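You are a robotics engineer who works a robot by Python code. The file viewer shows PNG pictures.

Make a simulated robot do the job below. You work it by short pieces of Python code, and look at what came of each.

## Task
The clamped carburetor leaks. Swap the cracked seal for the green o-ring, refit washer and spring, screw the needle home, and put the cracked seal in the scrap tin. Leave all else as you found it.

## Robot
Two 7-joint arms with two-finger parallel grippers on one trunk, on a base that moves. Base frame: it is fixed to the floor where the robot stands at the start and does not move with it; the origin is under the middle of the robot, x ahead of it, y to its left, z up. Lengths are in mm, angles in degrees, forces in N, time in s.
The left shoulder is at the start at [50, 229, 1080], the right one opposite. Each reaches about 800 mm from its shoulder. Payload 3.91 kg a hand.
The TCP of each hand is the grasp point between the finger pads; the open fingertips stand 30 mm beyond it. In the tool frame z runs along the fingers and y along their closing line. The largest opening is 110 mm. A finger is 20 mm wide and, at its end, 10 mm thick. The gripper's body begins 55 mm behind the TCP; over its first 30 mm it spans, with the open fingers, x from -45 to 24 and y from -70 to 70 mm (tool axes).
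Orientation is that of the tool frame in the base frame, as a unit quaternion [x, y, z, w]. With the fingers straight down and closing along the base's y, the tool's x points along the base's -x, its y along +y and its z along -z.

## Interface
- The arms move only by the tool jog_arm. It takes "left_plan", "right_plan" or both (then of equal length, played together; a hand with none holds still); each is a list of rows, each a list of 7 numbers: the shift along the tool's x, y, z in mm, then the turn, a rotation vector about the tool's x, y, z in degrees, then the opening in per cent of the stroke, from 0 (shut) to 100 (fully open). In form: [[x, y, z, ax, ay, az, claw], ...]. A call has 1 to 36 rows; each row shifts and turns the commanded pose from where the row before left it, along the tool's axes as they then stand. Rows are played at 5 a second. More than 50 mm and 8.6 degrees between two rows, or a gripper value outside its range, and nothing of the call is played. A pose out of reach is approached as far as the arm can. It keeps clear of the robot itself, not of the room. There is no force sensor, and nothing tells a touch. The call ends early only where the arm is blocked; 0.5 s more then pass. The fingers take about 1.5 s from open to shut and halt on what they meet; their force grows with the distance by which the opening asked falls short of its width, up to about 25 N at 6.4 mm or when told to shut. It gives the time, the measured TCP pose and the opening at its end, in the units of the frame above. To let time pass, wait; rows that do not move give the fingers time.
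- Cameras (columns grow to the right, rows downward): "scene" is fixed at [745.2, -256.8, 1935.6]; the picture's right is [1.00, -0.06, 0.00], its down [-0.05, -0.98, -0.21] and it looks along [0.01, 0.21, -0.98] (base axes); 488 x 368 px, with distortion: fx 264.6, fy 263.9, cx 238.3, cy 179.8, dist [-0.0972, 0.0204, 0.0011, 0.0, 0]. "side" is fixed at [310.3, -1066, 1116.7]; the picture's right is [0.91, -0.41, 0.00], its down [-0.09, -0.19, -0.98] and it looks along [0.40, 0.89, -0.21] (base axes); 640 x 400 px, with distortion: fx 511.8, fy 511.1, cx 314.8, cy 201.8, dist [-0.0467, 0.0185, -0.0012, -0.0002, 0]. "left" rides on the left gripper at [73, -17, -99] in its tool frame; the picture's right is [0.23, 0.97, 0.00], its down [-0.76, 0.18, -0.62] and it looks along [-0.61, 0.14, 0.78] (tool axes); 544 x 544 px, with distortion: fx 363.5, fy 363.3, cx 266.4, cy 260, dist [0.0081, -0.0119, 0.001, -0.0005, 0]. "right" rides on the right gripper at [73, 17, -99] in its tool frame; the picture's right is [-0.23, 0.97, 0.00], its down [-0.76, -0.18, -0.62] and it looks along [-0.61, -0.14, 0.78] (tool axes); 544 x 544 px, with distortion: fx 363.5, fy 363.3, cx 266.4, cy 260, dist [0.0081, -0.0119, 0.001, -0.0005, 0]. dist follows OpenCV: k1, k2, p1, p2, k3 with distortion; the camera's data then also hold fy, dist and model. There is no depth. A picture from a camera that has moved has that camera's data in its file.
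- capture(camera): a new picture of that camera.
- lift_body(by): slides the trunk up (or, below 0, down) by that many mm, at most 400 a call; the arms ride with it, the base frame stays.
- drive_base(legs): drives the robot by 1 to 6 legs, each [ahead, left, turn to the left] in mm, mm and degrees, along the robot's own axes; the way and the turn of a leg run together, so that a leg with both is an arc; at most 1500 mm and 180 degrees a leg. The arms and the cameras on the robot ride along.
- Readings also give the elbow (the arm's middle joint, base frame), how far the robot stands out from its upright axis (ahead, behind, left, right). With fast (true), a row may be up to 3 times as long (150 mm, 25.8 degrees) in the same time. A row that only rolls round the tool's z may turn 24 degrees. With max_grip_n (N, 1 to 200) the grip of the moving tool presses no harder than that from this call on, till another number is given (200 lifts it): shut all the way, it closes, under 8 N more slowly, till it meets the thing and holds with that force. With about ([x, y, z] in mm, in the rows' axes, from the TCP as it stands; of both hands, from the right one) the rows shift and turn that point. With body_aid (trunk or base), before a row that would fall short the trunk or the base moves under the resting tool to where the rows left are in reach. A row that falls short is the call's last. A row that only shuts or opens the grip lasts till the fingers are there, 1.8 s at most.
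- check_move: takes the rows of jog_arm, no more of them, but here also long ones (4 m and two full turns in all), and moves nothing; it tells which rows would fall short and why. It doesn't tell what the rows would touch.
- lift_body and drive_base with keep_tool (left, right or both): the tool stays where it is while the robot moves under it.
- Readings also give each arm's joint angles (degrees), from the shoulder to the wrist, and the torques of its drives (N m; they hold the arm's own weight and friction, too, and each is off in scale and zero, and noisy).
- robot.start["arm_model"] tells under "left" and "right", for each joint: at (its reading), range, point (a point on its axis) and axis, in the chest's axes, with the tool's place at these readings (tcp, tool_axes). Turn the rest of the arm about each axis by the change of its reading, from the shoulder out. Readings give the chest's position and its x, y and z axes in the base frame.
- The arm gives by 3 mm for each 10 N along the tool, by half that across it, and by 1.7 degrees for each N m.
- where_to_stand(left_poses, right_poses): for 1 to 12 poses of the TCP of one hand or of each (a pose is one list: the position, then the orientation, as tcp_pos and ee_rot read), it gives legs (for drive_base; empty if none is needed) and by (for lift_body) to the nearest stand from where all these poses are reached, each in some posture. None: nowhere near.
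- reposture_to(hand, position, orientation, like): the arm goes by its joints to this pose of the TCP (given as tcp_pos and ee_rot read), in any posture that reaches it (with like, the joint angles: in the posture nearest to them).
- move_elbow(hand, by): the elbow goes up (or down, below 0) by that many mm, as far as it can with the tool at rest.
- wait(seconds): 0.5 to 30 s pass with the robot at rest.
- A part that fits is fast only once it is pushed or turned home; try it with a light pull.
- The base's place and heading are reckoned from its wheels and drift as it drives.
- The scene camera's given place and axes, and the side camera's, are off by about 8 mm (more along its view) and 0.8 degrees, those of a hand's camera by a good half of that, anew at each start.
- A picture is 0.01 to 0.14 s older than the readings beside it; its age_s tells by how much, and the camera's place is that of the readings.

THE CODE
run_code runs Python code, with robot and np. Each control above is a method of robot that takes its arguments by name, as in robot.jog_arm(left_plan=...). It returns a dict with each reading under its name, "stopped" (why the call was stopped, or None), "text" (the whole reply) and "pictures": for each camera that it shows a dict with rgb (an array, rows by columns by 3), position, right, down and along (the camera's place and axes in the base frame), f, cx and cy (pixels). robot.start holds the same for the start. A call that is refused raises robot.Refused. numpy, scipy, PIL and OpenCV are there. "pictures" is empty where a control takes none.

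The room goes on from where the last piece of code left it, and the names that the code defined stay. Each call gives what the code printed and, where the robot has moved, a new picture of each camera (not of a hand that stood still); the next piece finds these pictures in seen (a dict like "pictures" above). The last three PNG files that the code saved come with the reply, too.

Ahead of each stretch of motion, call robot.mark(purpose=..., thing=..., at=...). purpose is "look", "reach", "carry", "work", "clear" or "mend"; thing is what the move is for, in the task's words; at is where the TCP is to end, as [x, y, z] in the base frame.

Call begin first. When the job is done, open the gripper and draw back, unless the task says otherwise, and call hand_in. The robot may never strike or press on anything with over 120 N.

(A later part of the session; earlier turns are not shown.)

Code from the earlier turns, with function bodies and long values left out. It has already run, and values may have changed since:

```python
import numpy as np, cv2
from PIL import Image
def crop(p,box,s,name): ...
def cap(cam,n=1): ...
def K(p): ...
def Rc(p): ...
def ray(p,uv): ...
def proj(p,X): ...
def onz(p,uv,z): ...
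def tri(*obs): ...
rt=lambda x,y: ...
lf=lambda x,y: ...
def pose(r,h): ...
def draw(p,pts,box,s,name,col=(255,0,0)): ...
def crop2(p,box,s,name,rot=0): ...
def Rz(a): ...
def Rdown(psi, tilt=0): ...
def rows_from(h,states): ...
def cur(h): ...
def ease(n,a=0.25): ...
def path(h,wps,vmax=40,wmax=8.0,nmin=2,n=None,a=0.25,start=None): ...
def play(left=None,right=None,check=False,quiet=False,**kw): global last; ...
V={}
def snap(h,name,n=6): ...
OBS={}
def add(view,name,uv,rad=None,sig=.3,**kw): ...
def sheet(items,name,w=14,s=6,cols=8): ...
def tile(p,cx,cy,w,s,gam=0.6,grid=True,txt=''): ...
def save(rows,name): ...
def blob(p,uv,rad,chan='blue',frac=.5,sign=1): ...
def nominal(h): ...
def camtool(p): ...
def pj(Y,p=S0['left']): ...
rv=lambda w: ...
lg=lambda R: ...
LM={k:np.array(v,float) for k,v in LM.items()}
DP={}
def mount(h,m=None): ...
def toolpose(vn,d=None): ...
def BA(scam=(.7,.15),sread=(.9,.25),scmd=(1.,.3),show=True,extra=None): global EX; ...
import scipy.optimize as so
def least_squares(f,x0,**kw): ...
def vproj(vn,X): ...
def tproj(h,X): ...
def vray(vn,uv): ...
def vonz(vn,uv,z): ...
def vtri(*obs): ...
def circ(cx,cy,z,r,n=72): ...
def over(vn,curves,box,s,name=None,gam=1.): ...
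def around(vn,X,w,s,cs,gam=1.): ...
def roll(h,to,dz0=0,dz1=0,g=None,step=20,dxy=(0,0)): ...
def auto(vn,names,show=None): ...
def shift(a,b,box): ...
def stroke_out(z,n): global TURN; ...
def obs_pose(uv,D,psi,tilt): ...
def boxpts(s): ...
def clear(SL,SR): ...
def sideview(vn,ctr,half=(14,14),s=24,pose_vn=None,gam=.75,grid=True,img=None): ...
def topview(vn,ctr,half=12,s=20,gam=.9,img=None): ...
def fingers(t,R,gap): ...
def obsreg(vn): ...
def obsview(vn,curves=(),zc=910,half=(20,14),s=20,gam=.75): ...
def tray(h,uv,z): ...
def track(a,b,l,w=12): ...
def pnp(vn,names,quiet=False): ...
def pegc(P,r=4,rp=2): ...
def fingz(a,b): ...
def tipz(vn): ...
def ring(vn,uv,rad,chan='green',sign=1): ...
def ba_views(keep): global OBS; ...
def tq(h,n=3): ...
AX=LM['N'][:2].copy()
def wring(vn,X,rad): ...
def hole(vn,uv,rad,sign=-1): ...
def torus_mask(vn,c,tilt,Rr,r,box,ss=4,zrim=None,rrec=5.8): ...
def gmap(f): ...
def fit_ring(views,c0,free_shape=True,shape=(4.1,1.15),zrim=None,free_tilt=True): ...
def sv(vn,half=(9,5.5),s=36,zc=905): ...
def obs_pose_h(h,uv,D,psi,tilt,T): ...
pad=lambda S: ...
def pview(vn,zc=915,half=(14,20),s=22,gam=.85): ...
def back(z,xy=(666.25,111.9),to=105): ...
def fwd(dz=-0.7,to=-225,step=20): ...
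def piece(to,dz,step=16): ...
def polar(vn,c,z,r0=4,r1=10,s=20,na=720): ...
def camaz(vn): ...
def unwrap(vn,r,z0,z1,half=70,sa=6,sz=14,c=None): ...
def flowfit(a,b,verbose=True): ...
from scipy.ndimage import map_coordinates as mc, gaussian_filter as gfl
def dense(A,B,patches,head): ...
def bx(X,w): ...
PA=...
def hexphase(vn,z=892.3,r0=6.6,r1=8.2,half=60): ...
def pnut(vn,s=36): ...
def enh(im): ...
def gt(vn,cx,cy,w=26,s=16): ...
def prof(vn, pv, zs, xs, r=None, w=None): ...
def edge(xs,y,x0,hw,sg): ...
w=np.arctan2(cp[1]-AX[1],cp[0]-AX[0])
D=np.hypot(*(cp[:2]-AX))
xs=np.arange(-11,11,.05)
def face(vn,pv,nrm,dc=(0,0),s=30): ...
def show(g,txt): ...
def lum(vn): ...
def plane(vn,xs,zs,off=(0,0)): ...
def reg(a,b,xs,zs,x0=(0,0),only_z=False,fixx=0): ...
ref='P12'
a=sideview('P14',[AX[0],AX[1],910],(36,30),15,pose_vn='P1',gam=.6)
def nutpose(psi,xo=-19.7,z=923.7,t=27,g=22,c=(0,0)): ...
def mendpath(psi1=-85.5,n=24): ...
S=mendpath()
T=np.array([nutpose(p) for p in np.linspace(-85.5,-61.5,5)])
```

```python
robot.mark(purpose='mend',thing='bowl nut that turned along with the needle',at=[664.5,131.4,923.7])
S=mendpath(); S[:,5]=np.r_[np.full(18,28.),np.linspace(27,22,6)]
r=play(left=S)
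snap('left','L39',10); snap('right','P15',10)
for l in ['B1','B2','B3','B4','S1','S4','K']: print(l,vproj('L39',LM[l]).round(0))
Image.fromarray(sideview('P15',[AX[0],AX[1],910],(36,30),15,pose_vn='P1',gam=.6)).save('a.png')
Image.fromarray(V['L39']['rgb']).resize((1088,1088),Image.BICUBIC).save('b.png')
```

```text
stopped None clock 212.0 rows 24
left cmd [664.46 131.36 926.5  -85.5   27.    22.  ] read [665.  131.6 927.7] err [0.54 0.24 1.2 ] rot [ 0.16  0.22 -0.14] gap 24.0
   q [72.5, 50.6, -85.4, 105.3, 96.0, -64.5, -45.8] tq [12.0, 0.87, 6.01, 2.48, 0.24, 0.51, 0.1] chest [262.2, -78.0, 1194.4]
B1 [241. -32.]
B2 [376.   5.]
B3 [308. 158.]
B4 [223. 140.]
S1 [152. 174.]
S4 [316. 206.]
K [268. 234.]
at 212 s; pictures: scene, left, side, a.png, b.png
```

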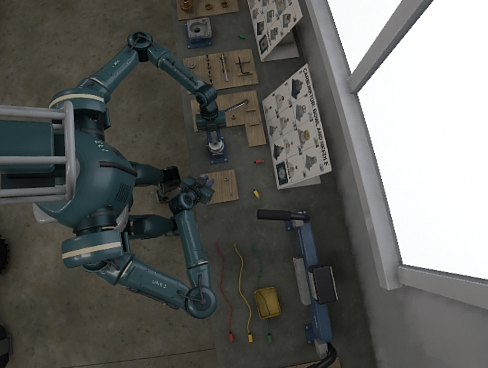

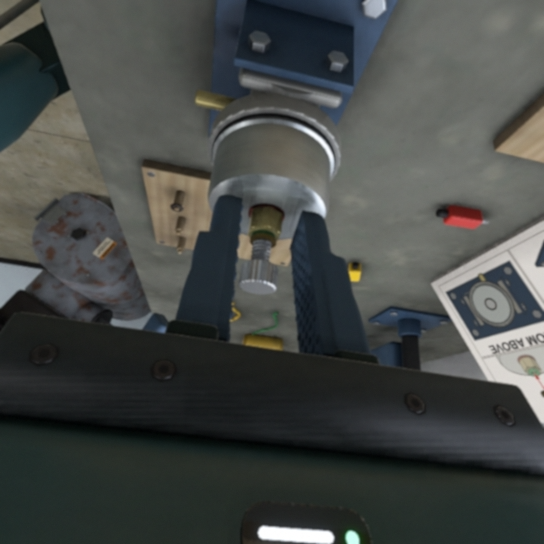

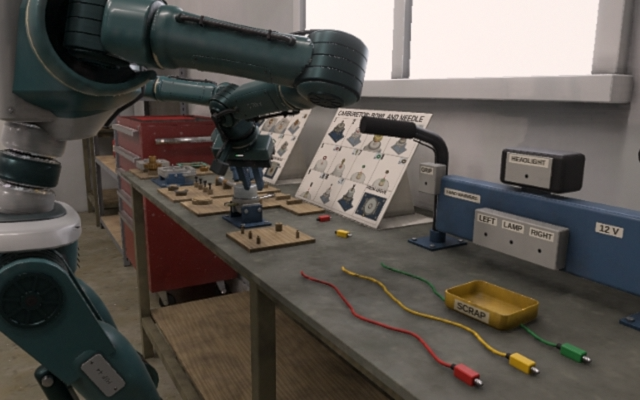

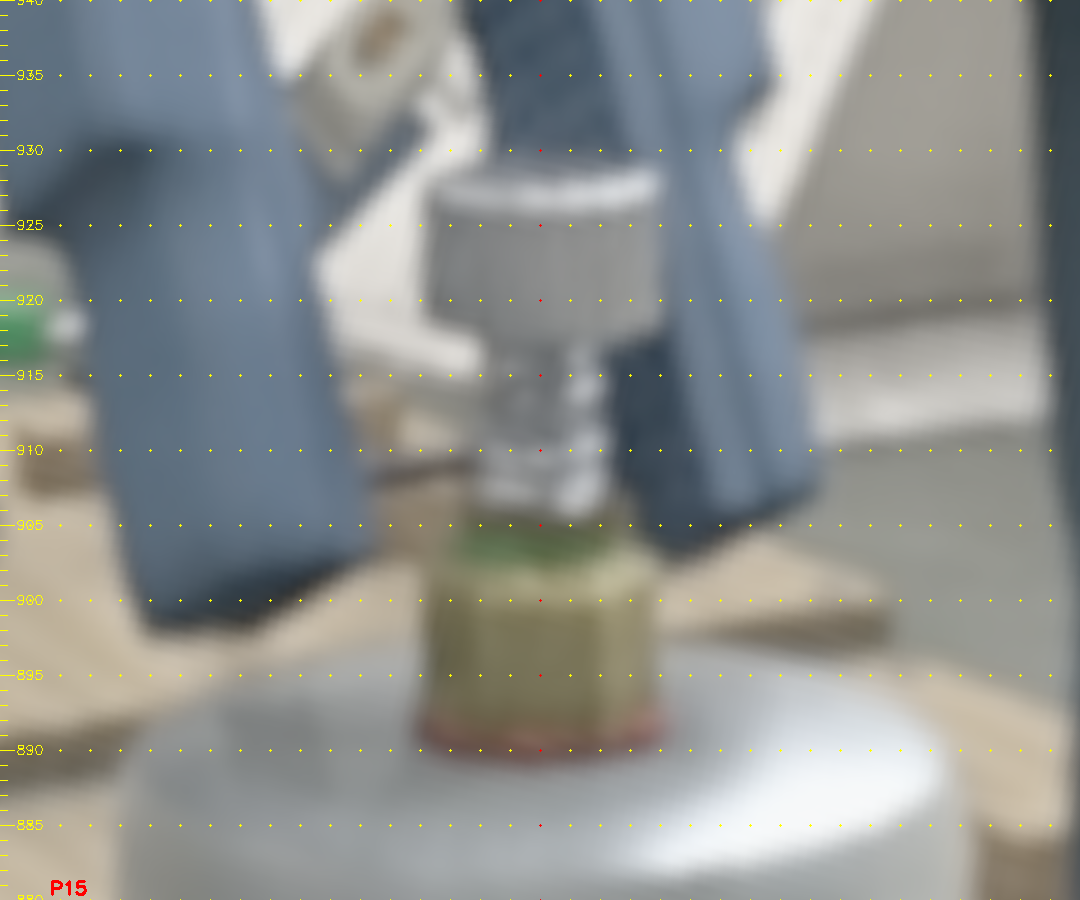

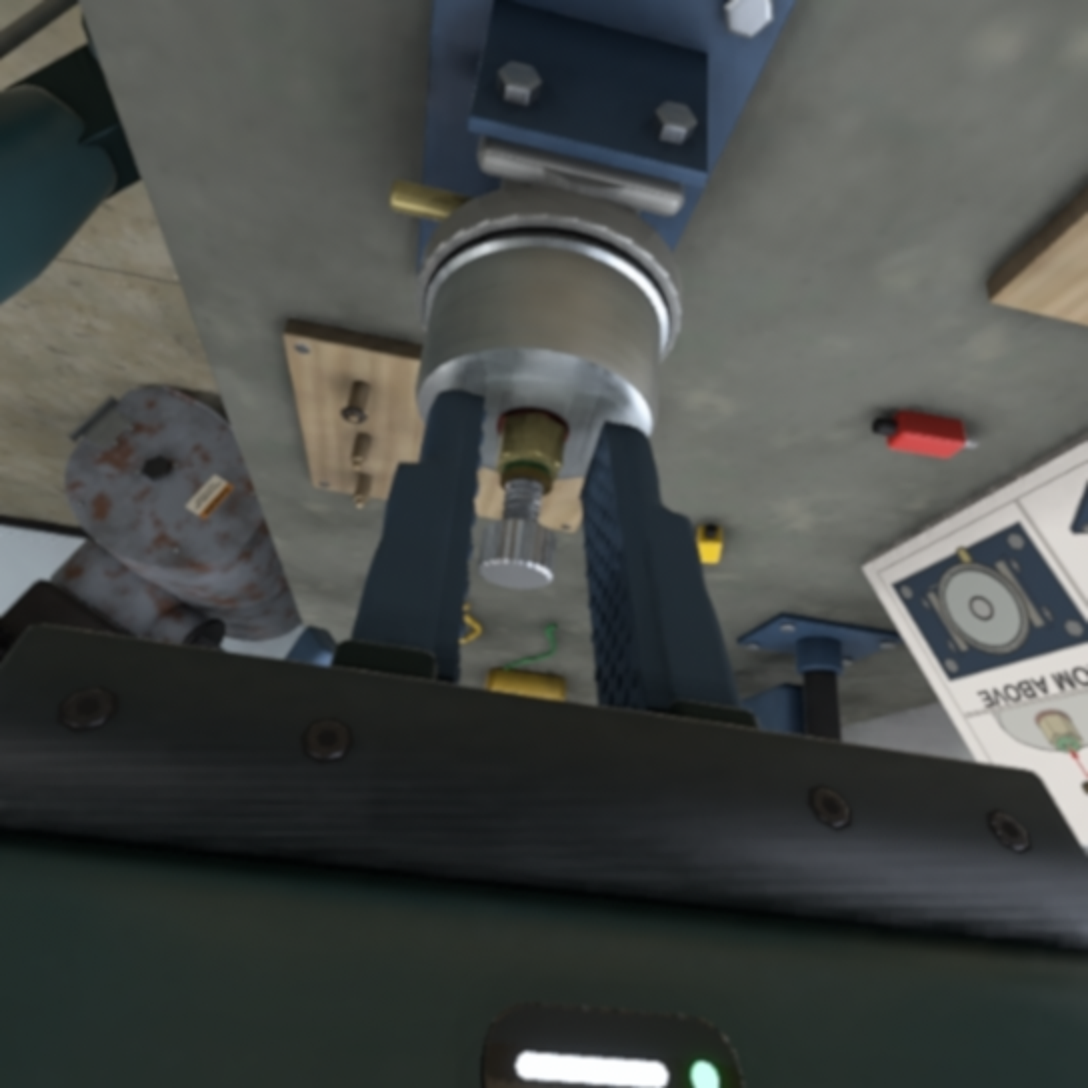

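```python
def fingers(t,R,gap,L=31.3):
    C=[]
    for sg in(-1,1):
        for y in (gap/2,gap/2+10):
            C+= [t+R@[x,sg*y,L] for x in np.linspace(-10,10,21)]
        C+=[t+R@[x,sg*gap/2,z] for x in(-10,10) for z in np.linspace(5,L,27)]
    return np.array(C)
auto('L39',['S1'])
add('L39','B2',(374.2,6.5),sig=1.)
g=lum('L39')
cs=lambda: [circ(*AX,927.2,7.3),circ(*AX,892.3,8.4),circ(*AX,917.8,8),circ(*AX,901.3,8.0),LM['S1'],LM['B2'],LM['S4']]
print(OBS[('L39','S1')],vproj('L39',LM['S1']),vproj('L39',[*AX,927.2]))
t,R=toolpose('L39'); print(t)
a=over('L39',cs(),(225,190,305,305),9,gam=.6)
b=over('P15',[fingers(t,R,24)],(350,205,420,305),10.35,gam=.6)
DP['P15']=DP['P1']; V['P15x']=dict(V['P1']); V['P15x']['rgb']=V['P15']['rgb']; DP['P15x']=DP['P1']
b=over('P15x',[fingers(t,R,24),circ(*AX,927.2,7.3),circ(*AX,892.3,8.4)],(350,205,420,305),10.35,gam=.6)
print(a.shape,b.shape)
Image.fromarray(np.hstack([a[:1034],b[:1034]])).save('a.png')
```

```text
(array([150.84, 173.62]), 0.4) [151.5  173.62] [258.17 284.12]
[664.3  131.82 927.92]
(1035, 720, 3) (1035, 724, 3)
at 212 s; pictures: a.png
```

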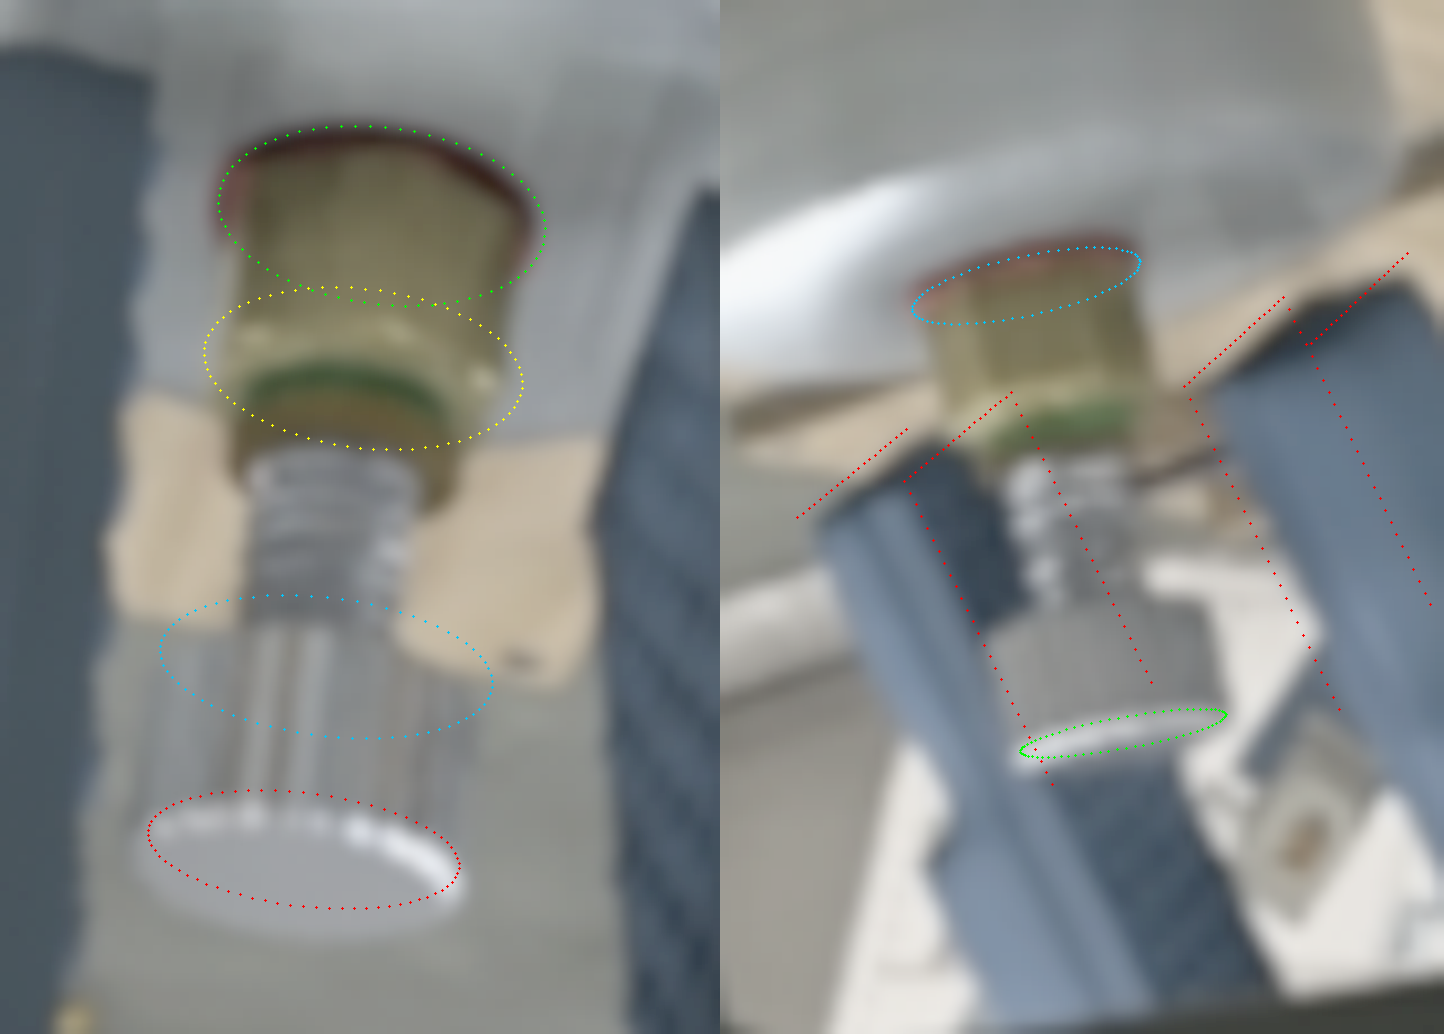

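```python
LM['NH']=np.array([AX[0],AX[1],927.2])
def pnp2(vn,obs):
    p=V[vn]; t0,R0_=camtool(p); rd=pose(p['read'],p['hand']); tc,M=mount(p['hand'])
    X=np.array([o[0] for o in obs]); uv=np.array([o[1] for o in obs]); sg=np.array([o[2] for o in obs])[:,None]
    def f(d):
        t=t0+d[:3]; R=rv(d[3:])@R0_
        return np.r_[((pj(((X-t)@R-tc)@M.T)-uv)/sg).ravel(),d[:3]/1.0,d[3:]/.15,(t-rd[0])/1.2,lg(R@rd[1].T)/.2,(t-p['cmd'][:3])/.8,lg(R@Rdown(*p['cmd'][3:5]).T)/.25]
    s=so.least_squares(f,np.zeros(6)); DP[vn]=s.x; t,R=toolpose(vn)
    print(vn,'tool',t,'-cmd',t-p['cmd'][:3],'rot',lg(R@Rdown(*p['cmd'][3:5]).T),'res',(s.fun[:2*len(obs)].reshape(-1,2)*sg).round(2).tolist()); return t,R
t,R=pnp2('L39',[(LM['NH'],(258.15,287.0),.4),(LM['S1'],OBS[('L39','S1')][0],.4),(LM['B2'],(374.2,6.5),1.2)])
a=over('L39',cs(),(225,190,305,305),9,gam=.6)
b=over('P15x',[fingers(t,R,24,30),circ(*AX,927.2,7.3),circ(*AX,892.3,8.4)],(350,205,420,305),10.35,gam=.6)
Image.fromarray(np.hstack([a[:1034],b[:1034]])).save('a.png')
Image.fromarray(over('L39',[fingers(t,R,24,30),LM['B2'],LM['S1'],LM['S4']],(130,0,400,330),3.5,gam=.6)).save('b.png')
def local(t,R,psi,L=30):
    f=np.array([np.cos(np.radians(psi)),np.sin(np.radians(psi)),0]); n=np.array([-f[1],f[0],0]); o=np.array([*AX,0])
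    U=t+R@[-10,0,L]; Lc=t+R@[10,0,L]; k=(917.8-U[2])/-R[2,2]; H=U-k*R[:,2]
    print('U',round((U-o)@f,2),round(U[2],2),'Lc',round((Lc-o)@f,2),round(Lc[2],2),'edge at head',round((H-o)@f,2),'side offset',round(((U+Lc)/2-o)@n,2))
local(t,R,-85.5)
```

```text
L39 tool [664.25 131.76 926.72] -cmd [-0.21  0.39  0.22] rot [ 0.02  0.13 -0.08] res [[-0.22, -0.36], [0.01, 0.6], [1.75, -0.69]]
U 2.41 904.52 Lc -15.42 895.45 edge at head -4.35 side offset -0.25
at 212 s; pictures: a.png, b.png
```

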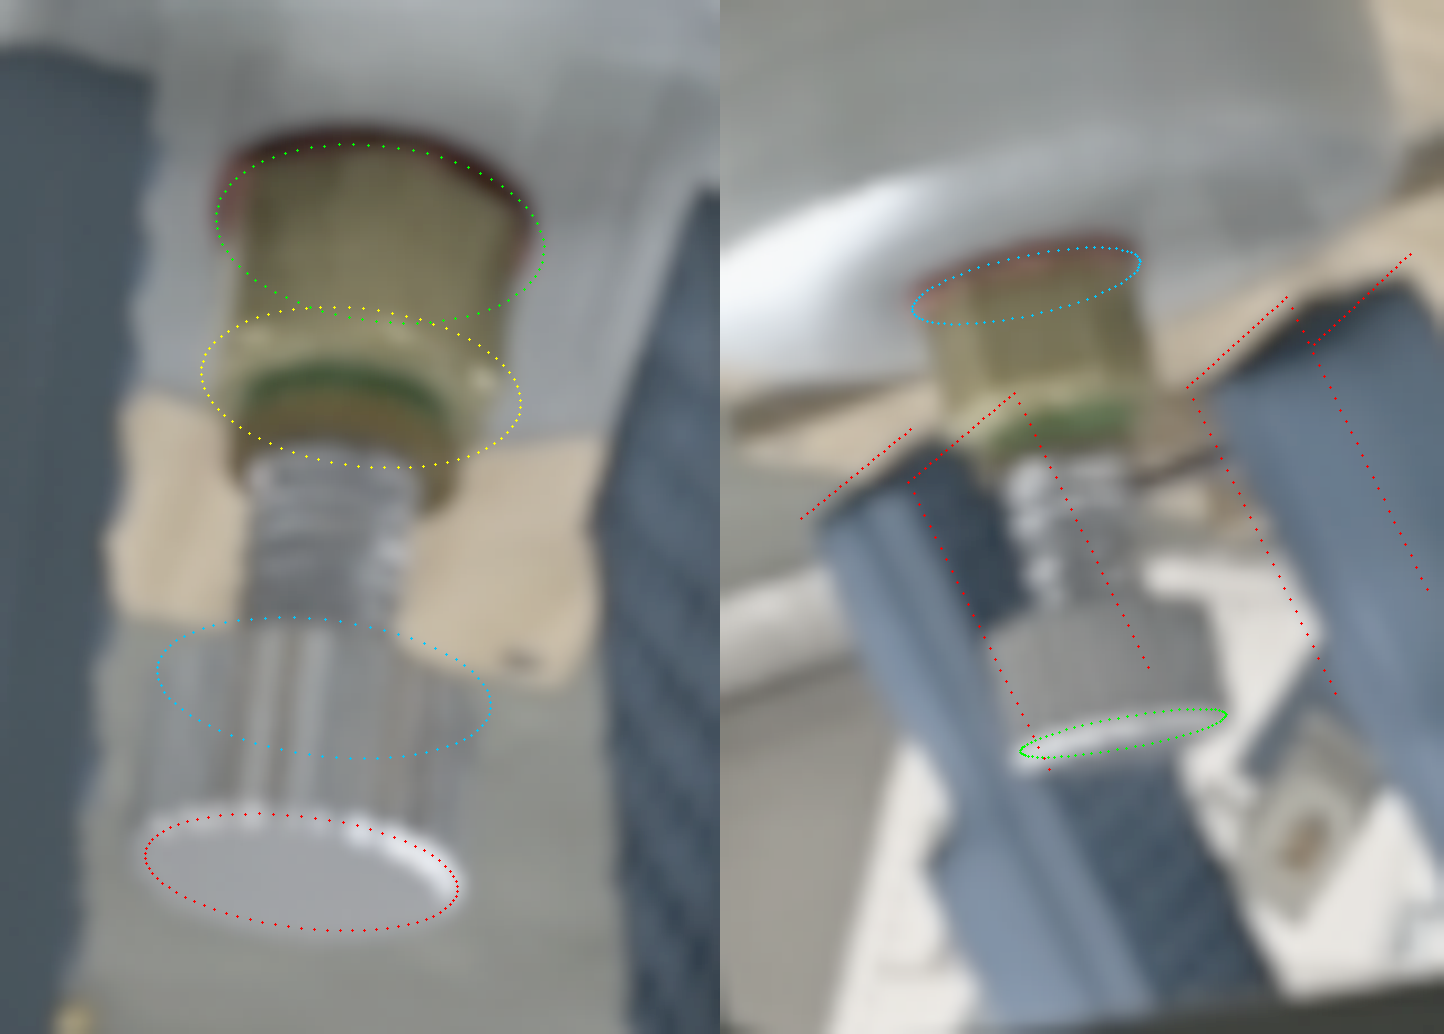

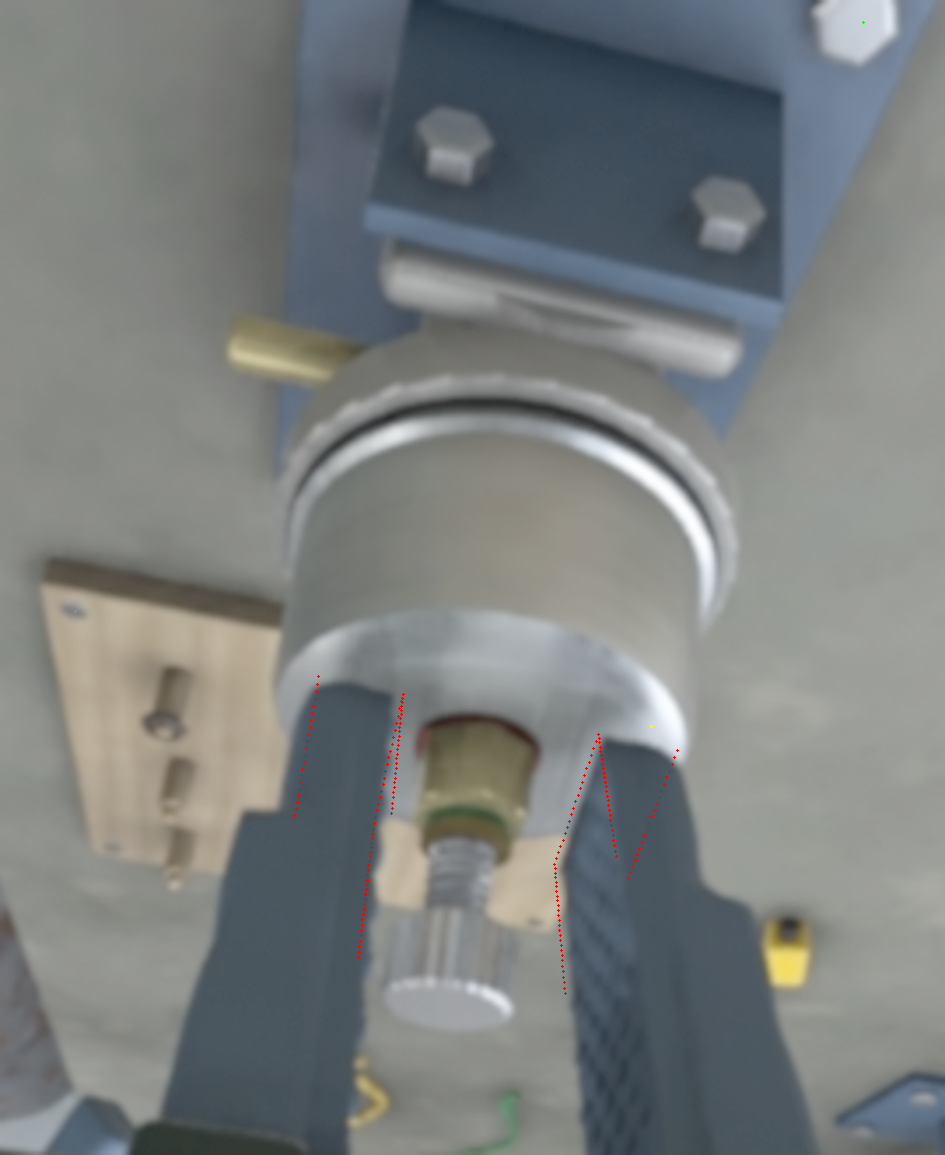

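```python
NP=dict(xo=-18.8,z=922.9,c=(0.2,0.0))
S=path('left',[nutpose(-85.5,g=19,**NP)],vmax=1.6)
S=np.vstack([S,nutpose(-85.5,g=0,**NP)])
r=play(left=S)
snap('left','L40',10); snap('right','P16',10)
Image.fromarray(sideview('P16',[AX[0],AX[1],910],(30,30),15,pose_vn='P1',gam=.6)).save('a.png')
save([[tile(V['L40'],264,245,60,7)]],'b.png')
```

```text
stopped None clock 213.5 rows 5
left cmd [664.73 130.47 922.9  -85.5   27.     0.  ] read [664.7 130.7 924.5] err [-0.03  0.23  1.6 ] rot [ 0.14  0.08 -0.02] gap 13.3
   q [72.0, 50.4, -85.6, 105.0, 95.6, -64.1, -45.8] tq [11.94, 1.56, 5.66, 2.89, 0.21, 0.57, 0.13] chest [262.1, -78.0, 1194.4]
at 214 s; pictures: scene, left, side, a.png, b.png
```

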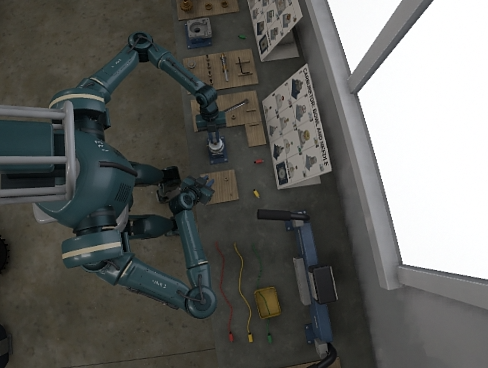

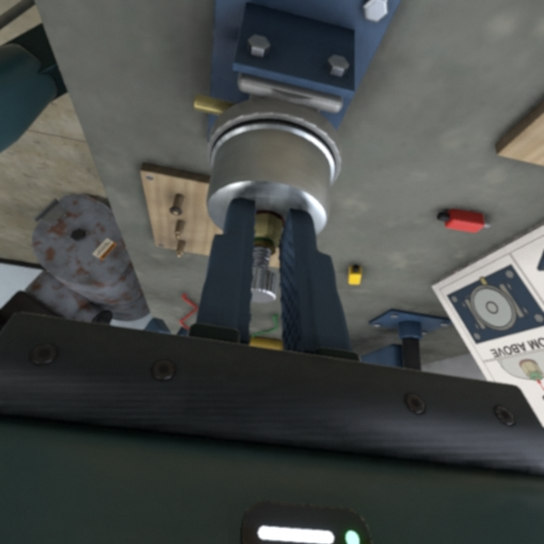

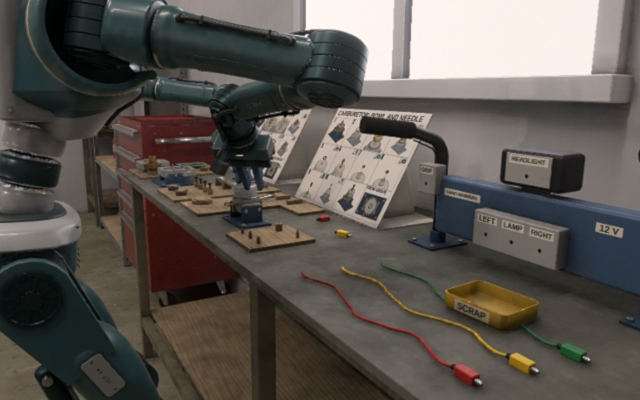

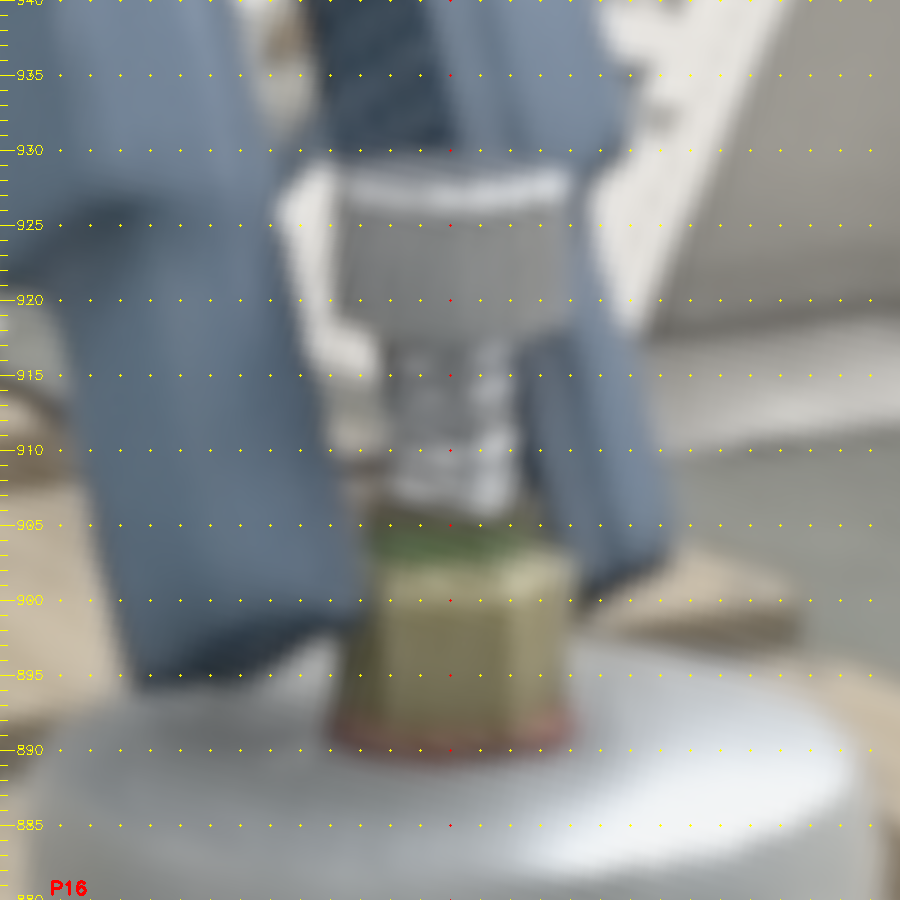

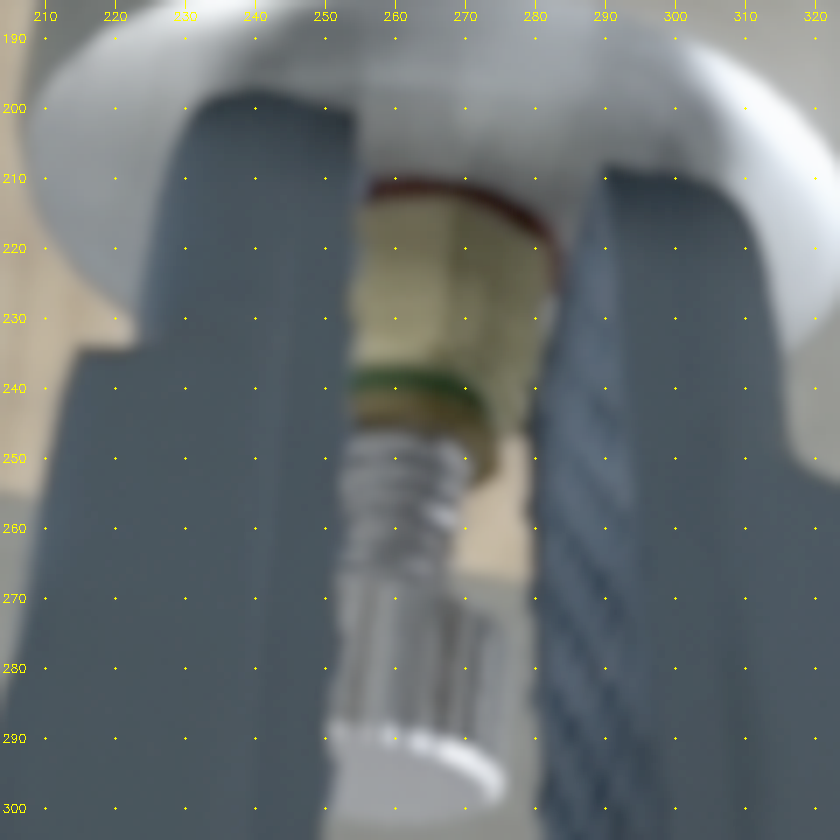

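```python
S=np.array([nutpose(-85.5+22*k,g=0,**NP) for k in ease(7,.3)])
r=play(left=S)
snap('left','L41',10); snap('right','P17',10)
Image.fromarray(np.hstack([sideview(k,[AX[0],AX[1],908],(18,24),18,pose_vn='P1',gam=.6) for k in ['P16','P17']])).save('a.png')
save([[tile(V[k],264,250,56,7) for k in ['L40','L41']]],'b.png')
```

```text
stopped None clock 215.2 rows 7
left cmd [657.81 128.55 922.9  -63.5   27.     0.  ] read [657.7 129.9 924. ] err [-0.11  1.35  1.1 ] rot [ 0.21  0.04 -0.27] gap 13.6
   q [71.5, 54.0, -87.5, 114.2, 81.6, -57.1, -15.1] tq [10.67, 0.95, 6.01, 3.79, 0.28, 0.95, 0.3] chest [262.9, -77.5, 1197.5]
at 215 s; pictures: scene, left, side, a.png, b.png
```

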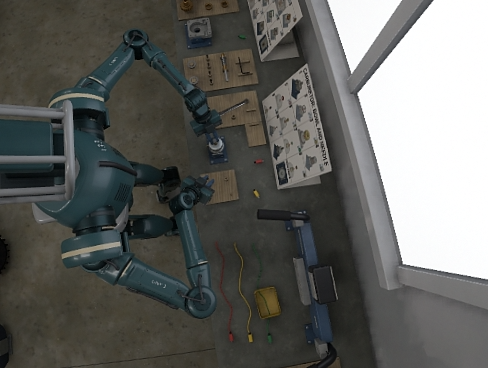

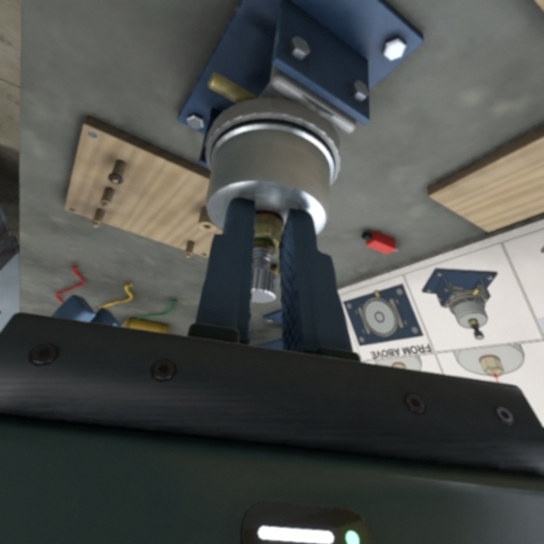

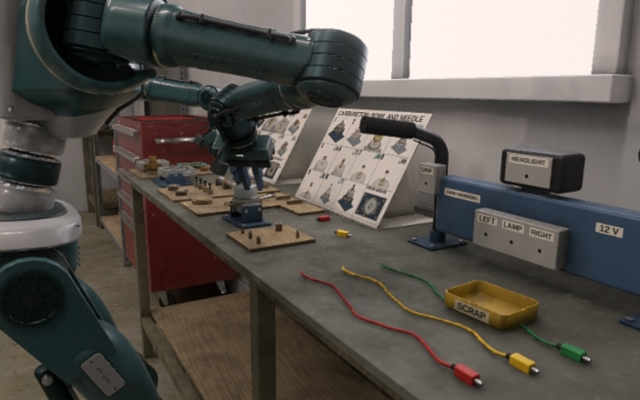

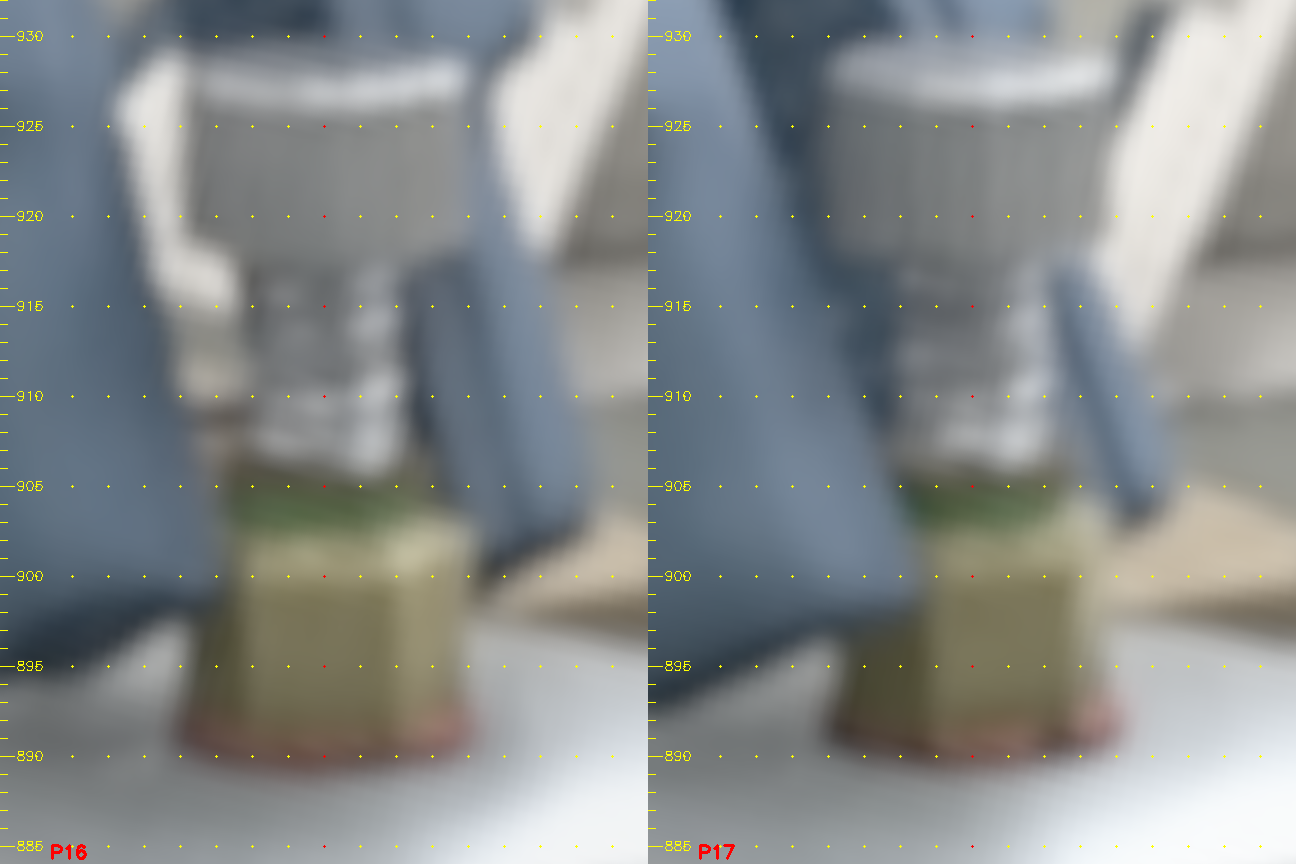

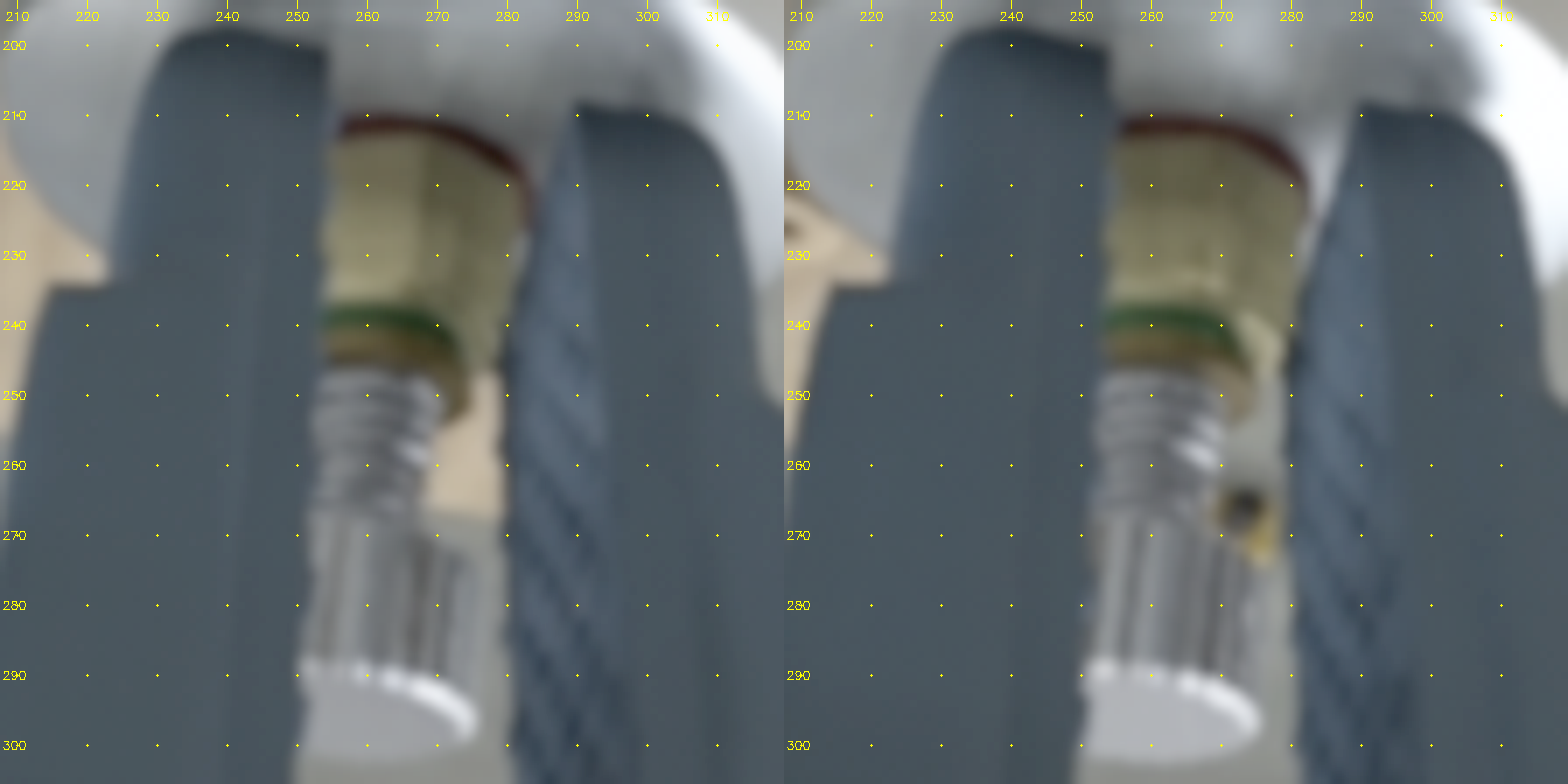

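```python
s=cur('left'); s[5]=26
d=-Rdown(s[3],s[4])[:,2]
e1=s.copy(); e1[:3]+=35*d; e1[5]=34
e2=s.copy(); e2[:3]+=150*d+np.array([0,25,-10]); e2[5]=70
robot.mark(purpose='clear',thing='carburetor',at=[float(round(x,1)) for x in e2[:3]])
S=np.vstack([s,path('left',[e1,e2],vmax=24,start=s,a=.3)]); print(S.round(1))
r=play(left=S)
snap('left','L42',10); snap('right','P18',16)
for k,x0s in [('P15',[-4,4]),('P17',[-2.2,5.6]),('P18',[-2.2,5.6])]:
    b,_=reg('P12',k,np.arange(-34,34,.6),np.arange(850,880,.6))
    y2=prof(k,'P1',np.arange(893.5,896.5,.25)+b[1],xs+b[0],w=w); es=[edge(xs,y2,x0,1.2,.45) for x0 in x0s]
    ang=[so.brentq(lambda a:8.0*np.sin(a)*D/(D-8*np.cos(a))-(e[0]+0.0),-1.2,1.2) for e in es]
    zs=np.arange(922,932,.05); y=plane(k,np.arange(3,6,.2)+b[0],zs+b[1]).mean(1); i=y.argmax(); m=np.abs(zs-zs[i])<1.0; wv=np.clip(y[m]-y[m].min(),0,None)
    print(k,b.round(2),[(round(e[0],2),round(e[1],1)) for e in es],np.degrees(ang).round(1),'head rim',round((zs[m]*wv).sum()/wv.sum(),2))
Image.fromarray(np.hstack([sideview(k,[AX[0],AX[1],908],(14,24),18,pose_vn='P1',gam=.7) for k in ['P2','P15','P18']])).save('a.png')
```

```text
[[ 657.8  128.5  922.9  -63.5   27.    26. ]
 [ 657.1  129.9  926.3  -63.5   27.    26.8]
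 [ 654.8  134.1  936.3  -63.5   27.    29.2]
 [ 651.1  141.9  952.5  -63.5   27.    33.5]
 [ 646.7  152.6  970.9  -63.5   27.    39.3]
 [ 642.4  164.4  988.8  -63.5   27.    45.3]
 [ 638.   177.2 1006.2  -63.5   27.    51.8]
 [ 633.7  191.2 1022.9  -63.5   27.    58.7]
 [ 630.2  203.8 1036.3  -63.5   27.    64.9]
 [ 628.1  211.8 1044.   -63.5   27.    68.7]
 [ 627.4  214.5 1046.6  -63.5   27.    70. ]]
stopped None clock 218.4 rows 11
left cmd [ 627.43  214.49 1046.55  -63.5    27.     70.  ] read [ 628.7  214.1 1048.8] err [ 1.27 -0.39  2.25] rot [ 0.13 -0.04 -0.16] gap 77.4
   q [81.3, 70.8, -75.9, 118.9, 102.1, -72.2, -26.9] tq [9.16, 1.5, 5.77, 1.56, 0.14, 0.6, 0.12] chest [263.0, -77.8, 1197.5]
P15 [ 0.07 -0.12] [(np.float64(-4.32), np.float64(4.7)), (np.float64(4.01), np.float64(11.4))] [-31.8  29.3] head rim 927.26
P17 [0.08 0.03] [(np.float64(-2.35), np.float64(14.3)), (np.float64(5.91), np.float64(17.6))] [-16.6  46.5] head rim 927.56
P18 [ 0.01 -0.14] [(np.float64(-2.95), np.float64(1.2)), (np.float64(6.28), np.float64(18.4))] [-21.1  50.5] head rim 927.67
at 218 s; pictures: scene, left, side, a.png
```

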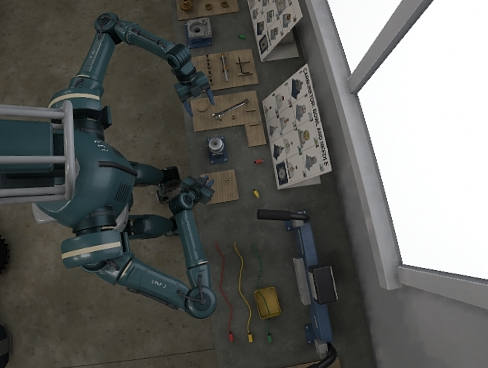

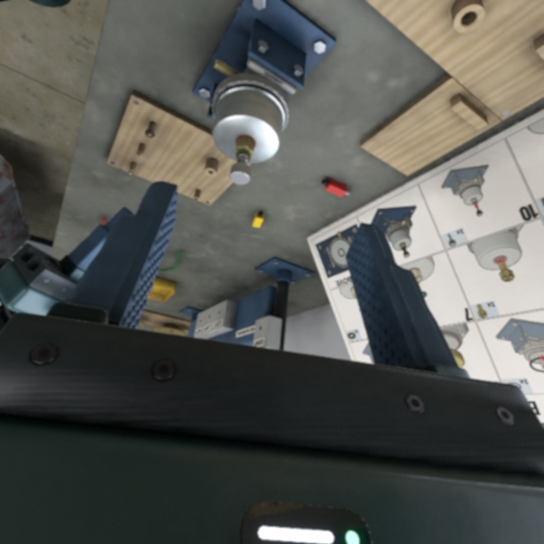

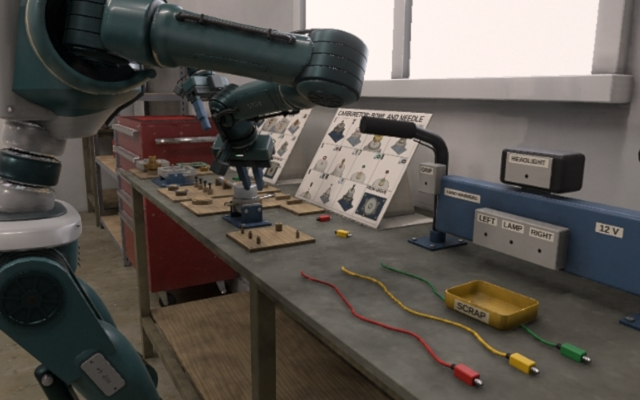

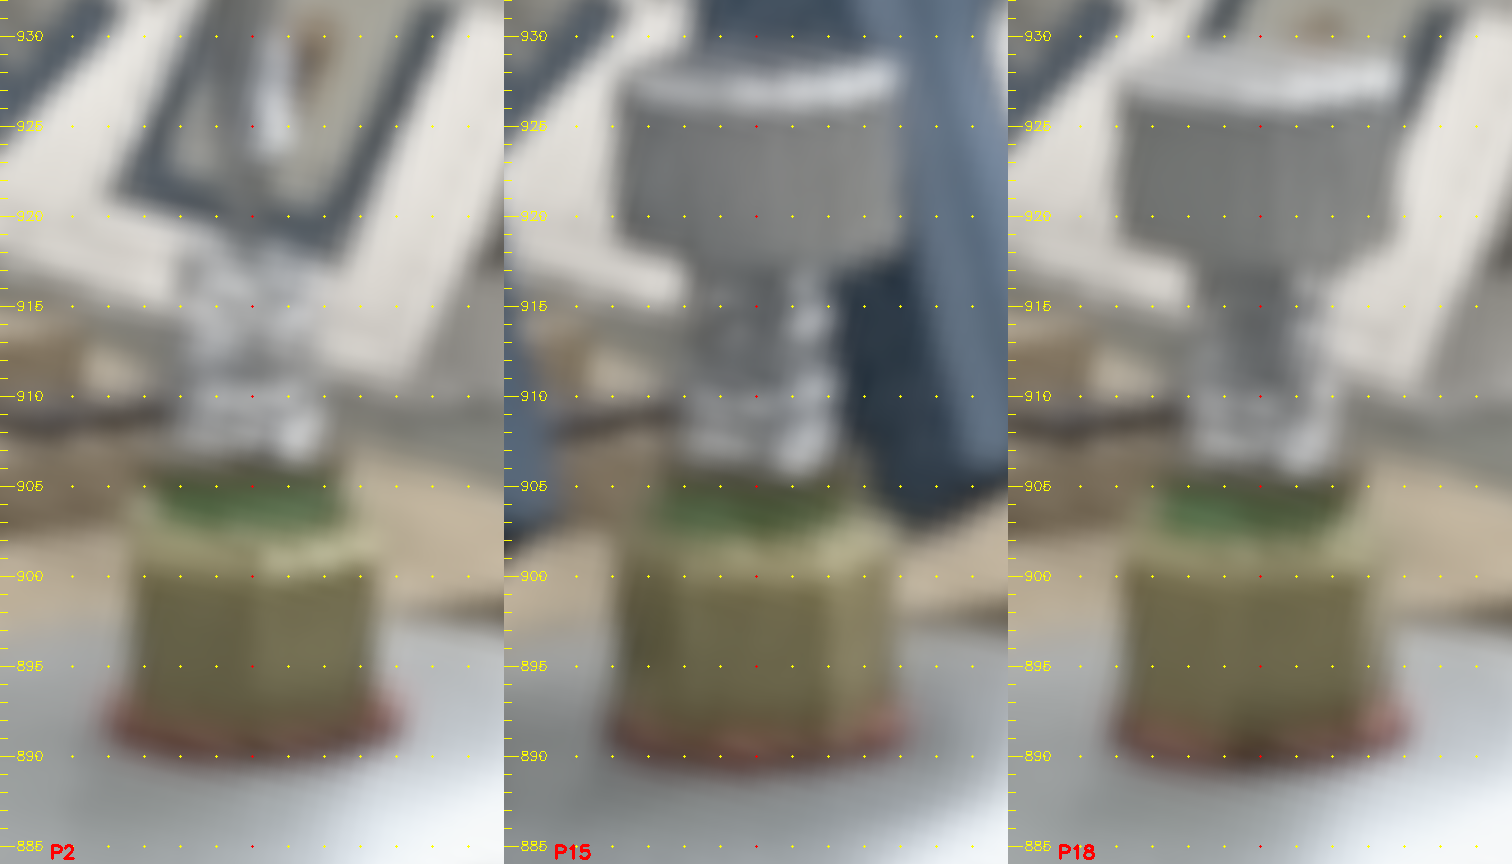

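```python
for l in ['B1','B2','B3','B4','S1','S4']: print(l,vproj('L42',LM[l]).round(0))
pnp('L42',['B2','B4','S1'])
az=camaz('L42'); a=az+np.arange(-55,55,.25); y=prof('L42','L42',np.arange(894,899,.25),a,r=7.6)
print(az,[(round(e[0]%60,1),round(e[1],1)) for e in (edge(a,y,c,14,5) for c in [50+60*i for i in range(-4,4) if abs(50+60*i-az)<45])], hexphase('L42')[:2])
for k in V:
    if k[0]=='R' and V[k].get('cmd') is not None and abs(V[k]['cmd'][0]-618.5)<2 and abs(V[k]['cmd'][1]+18.5)<2: print(k,V[k]['cmd'],V[k]['gap'],toolpose(k)[0] if k in DP else '')
robot.mark(purpose='reach',thing='cracked seal',at=[618.5,-18.6,852.2])
S=path('right',[[620.5,-26,892,49.5,6,18],[618.5,-18.6,860,48,0,18]],vmax=22,wmax=6.5)
print(S.round(1))
play(right=S,check=True)
r=play(right=S)
snap('right','R56',10); pnp('R56',['S1','K'])
save([[tile(V['R56'],266,225,50,8)]],'c.png')
```

```text
B1 [260.   3.]
B2 [321.  47.]
B3 [257. 123.]
B4 [205.  94.]
S1 [137. 103.]
S4 [249. 159.]
L42 tool [ 627.62  214.34 1047.63] -cmd [ 0.19 -0.15  1.08] rot [ 0.15 -0.05 -0.14] px 0.2
118.59512402678833 [(np.float64(48.9), np.float64(-2.3))] (np.float64(48.60474510600181), np.float64(0.009337928391378349))
R26 [618.69 -18.92 859.5   48.     0.     0.  ] 10.4 [618.65 -18.85 859.42]
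R27 [618.49 -18.62 852.9   48.     0.     0.  ] 10.5 [618.24 -17.99 852.85]
R28 [618.49 -18.62 852.9   48.     0.    16.  ] 17.1 [618.15 -17.99 852.72]
[[628.3 -57.2 938.2  54.7  36.2  16.2]
 [627.1 -52.4 936.4  54.   31.2  16.6]
 [625.5 -45.6 930.3  52.9  24.4  17.1]
 [623.9 -39.2 920.9  51.9  18.1  17.6]
 [622.4 -33.3 909.2  50.8  12.5  17.8]
 [620.9 -27.7 896.2  49.8   7.5  18. ]
 [619.6 -22.6 880.2  48.8   3.2  18. ]
 [618.8 -19.6 865.2  48.2   0.7  18. ]
 [618.5 -18.6 860.   48.   -0.   18. ]]
9 rows every row is in reach
stopped None clock 220.8 rows 9
right cmd [618.5 -18.6 860.   48.   -0.   18. ] read [617.7 -17.8 858.7] err [-0.8  0.8 -1.3] rot [-0.16 -0.2   0.05] gap 19.4
   q [78.2, 14.9, -104.9, 102.5, -105.5, 75.5, -127.1] tq [13.44, -1.49, 5.2, 2.26, -0.02, 0.25, 0.03] chest [263.0, -77.8, 1197.5]
R56 tool [618.05 -18.21 859.26] -cmd [-0.45  0.39 -0.74] rot [-0.06 -0.02 -0.11] px 0.71
at 221 s; pictures: scene, right, side, c.png
```

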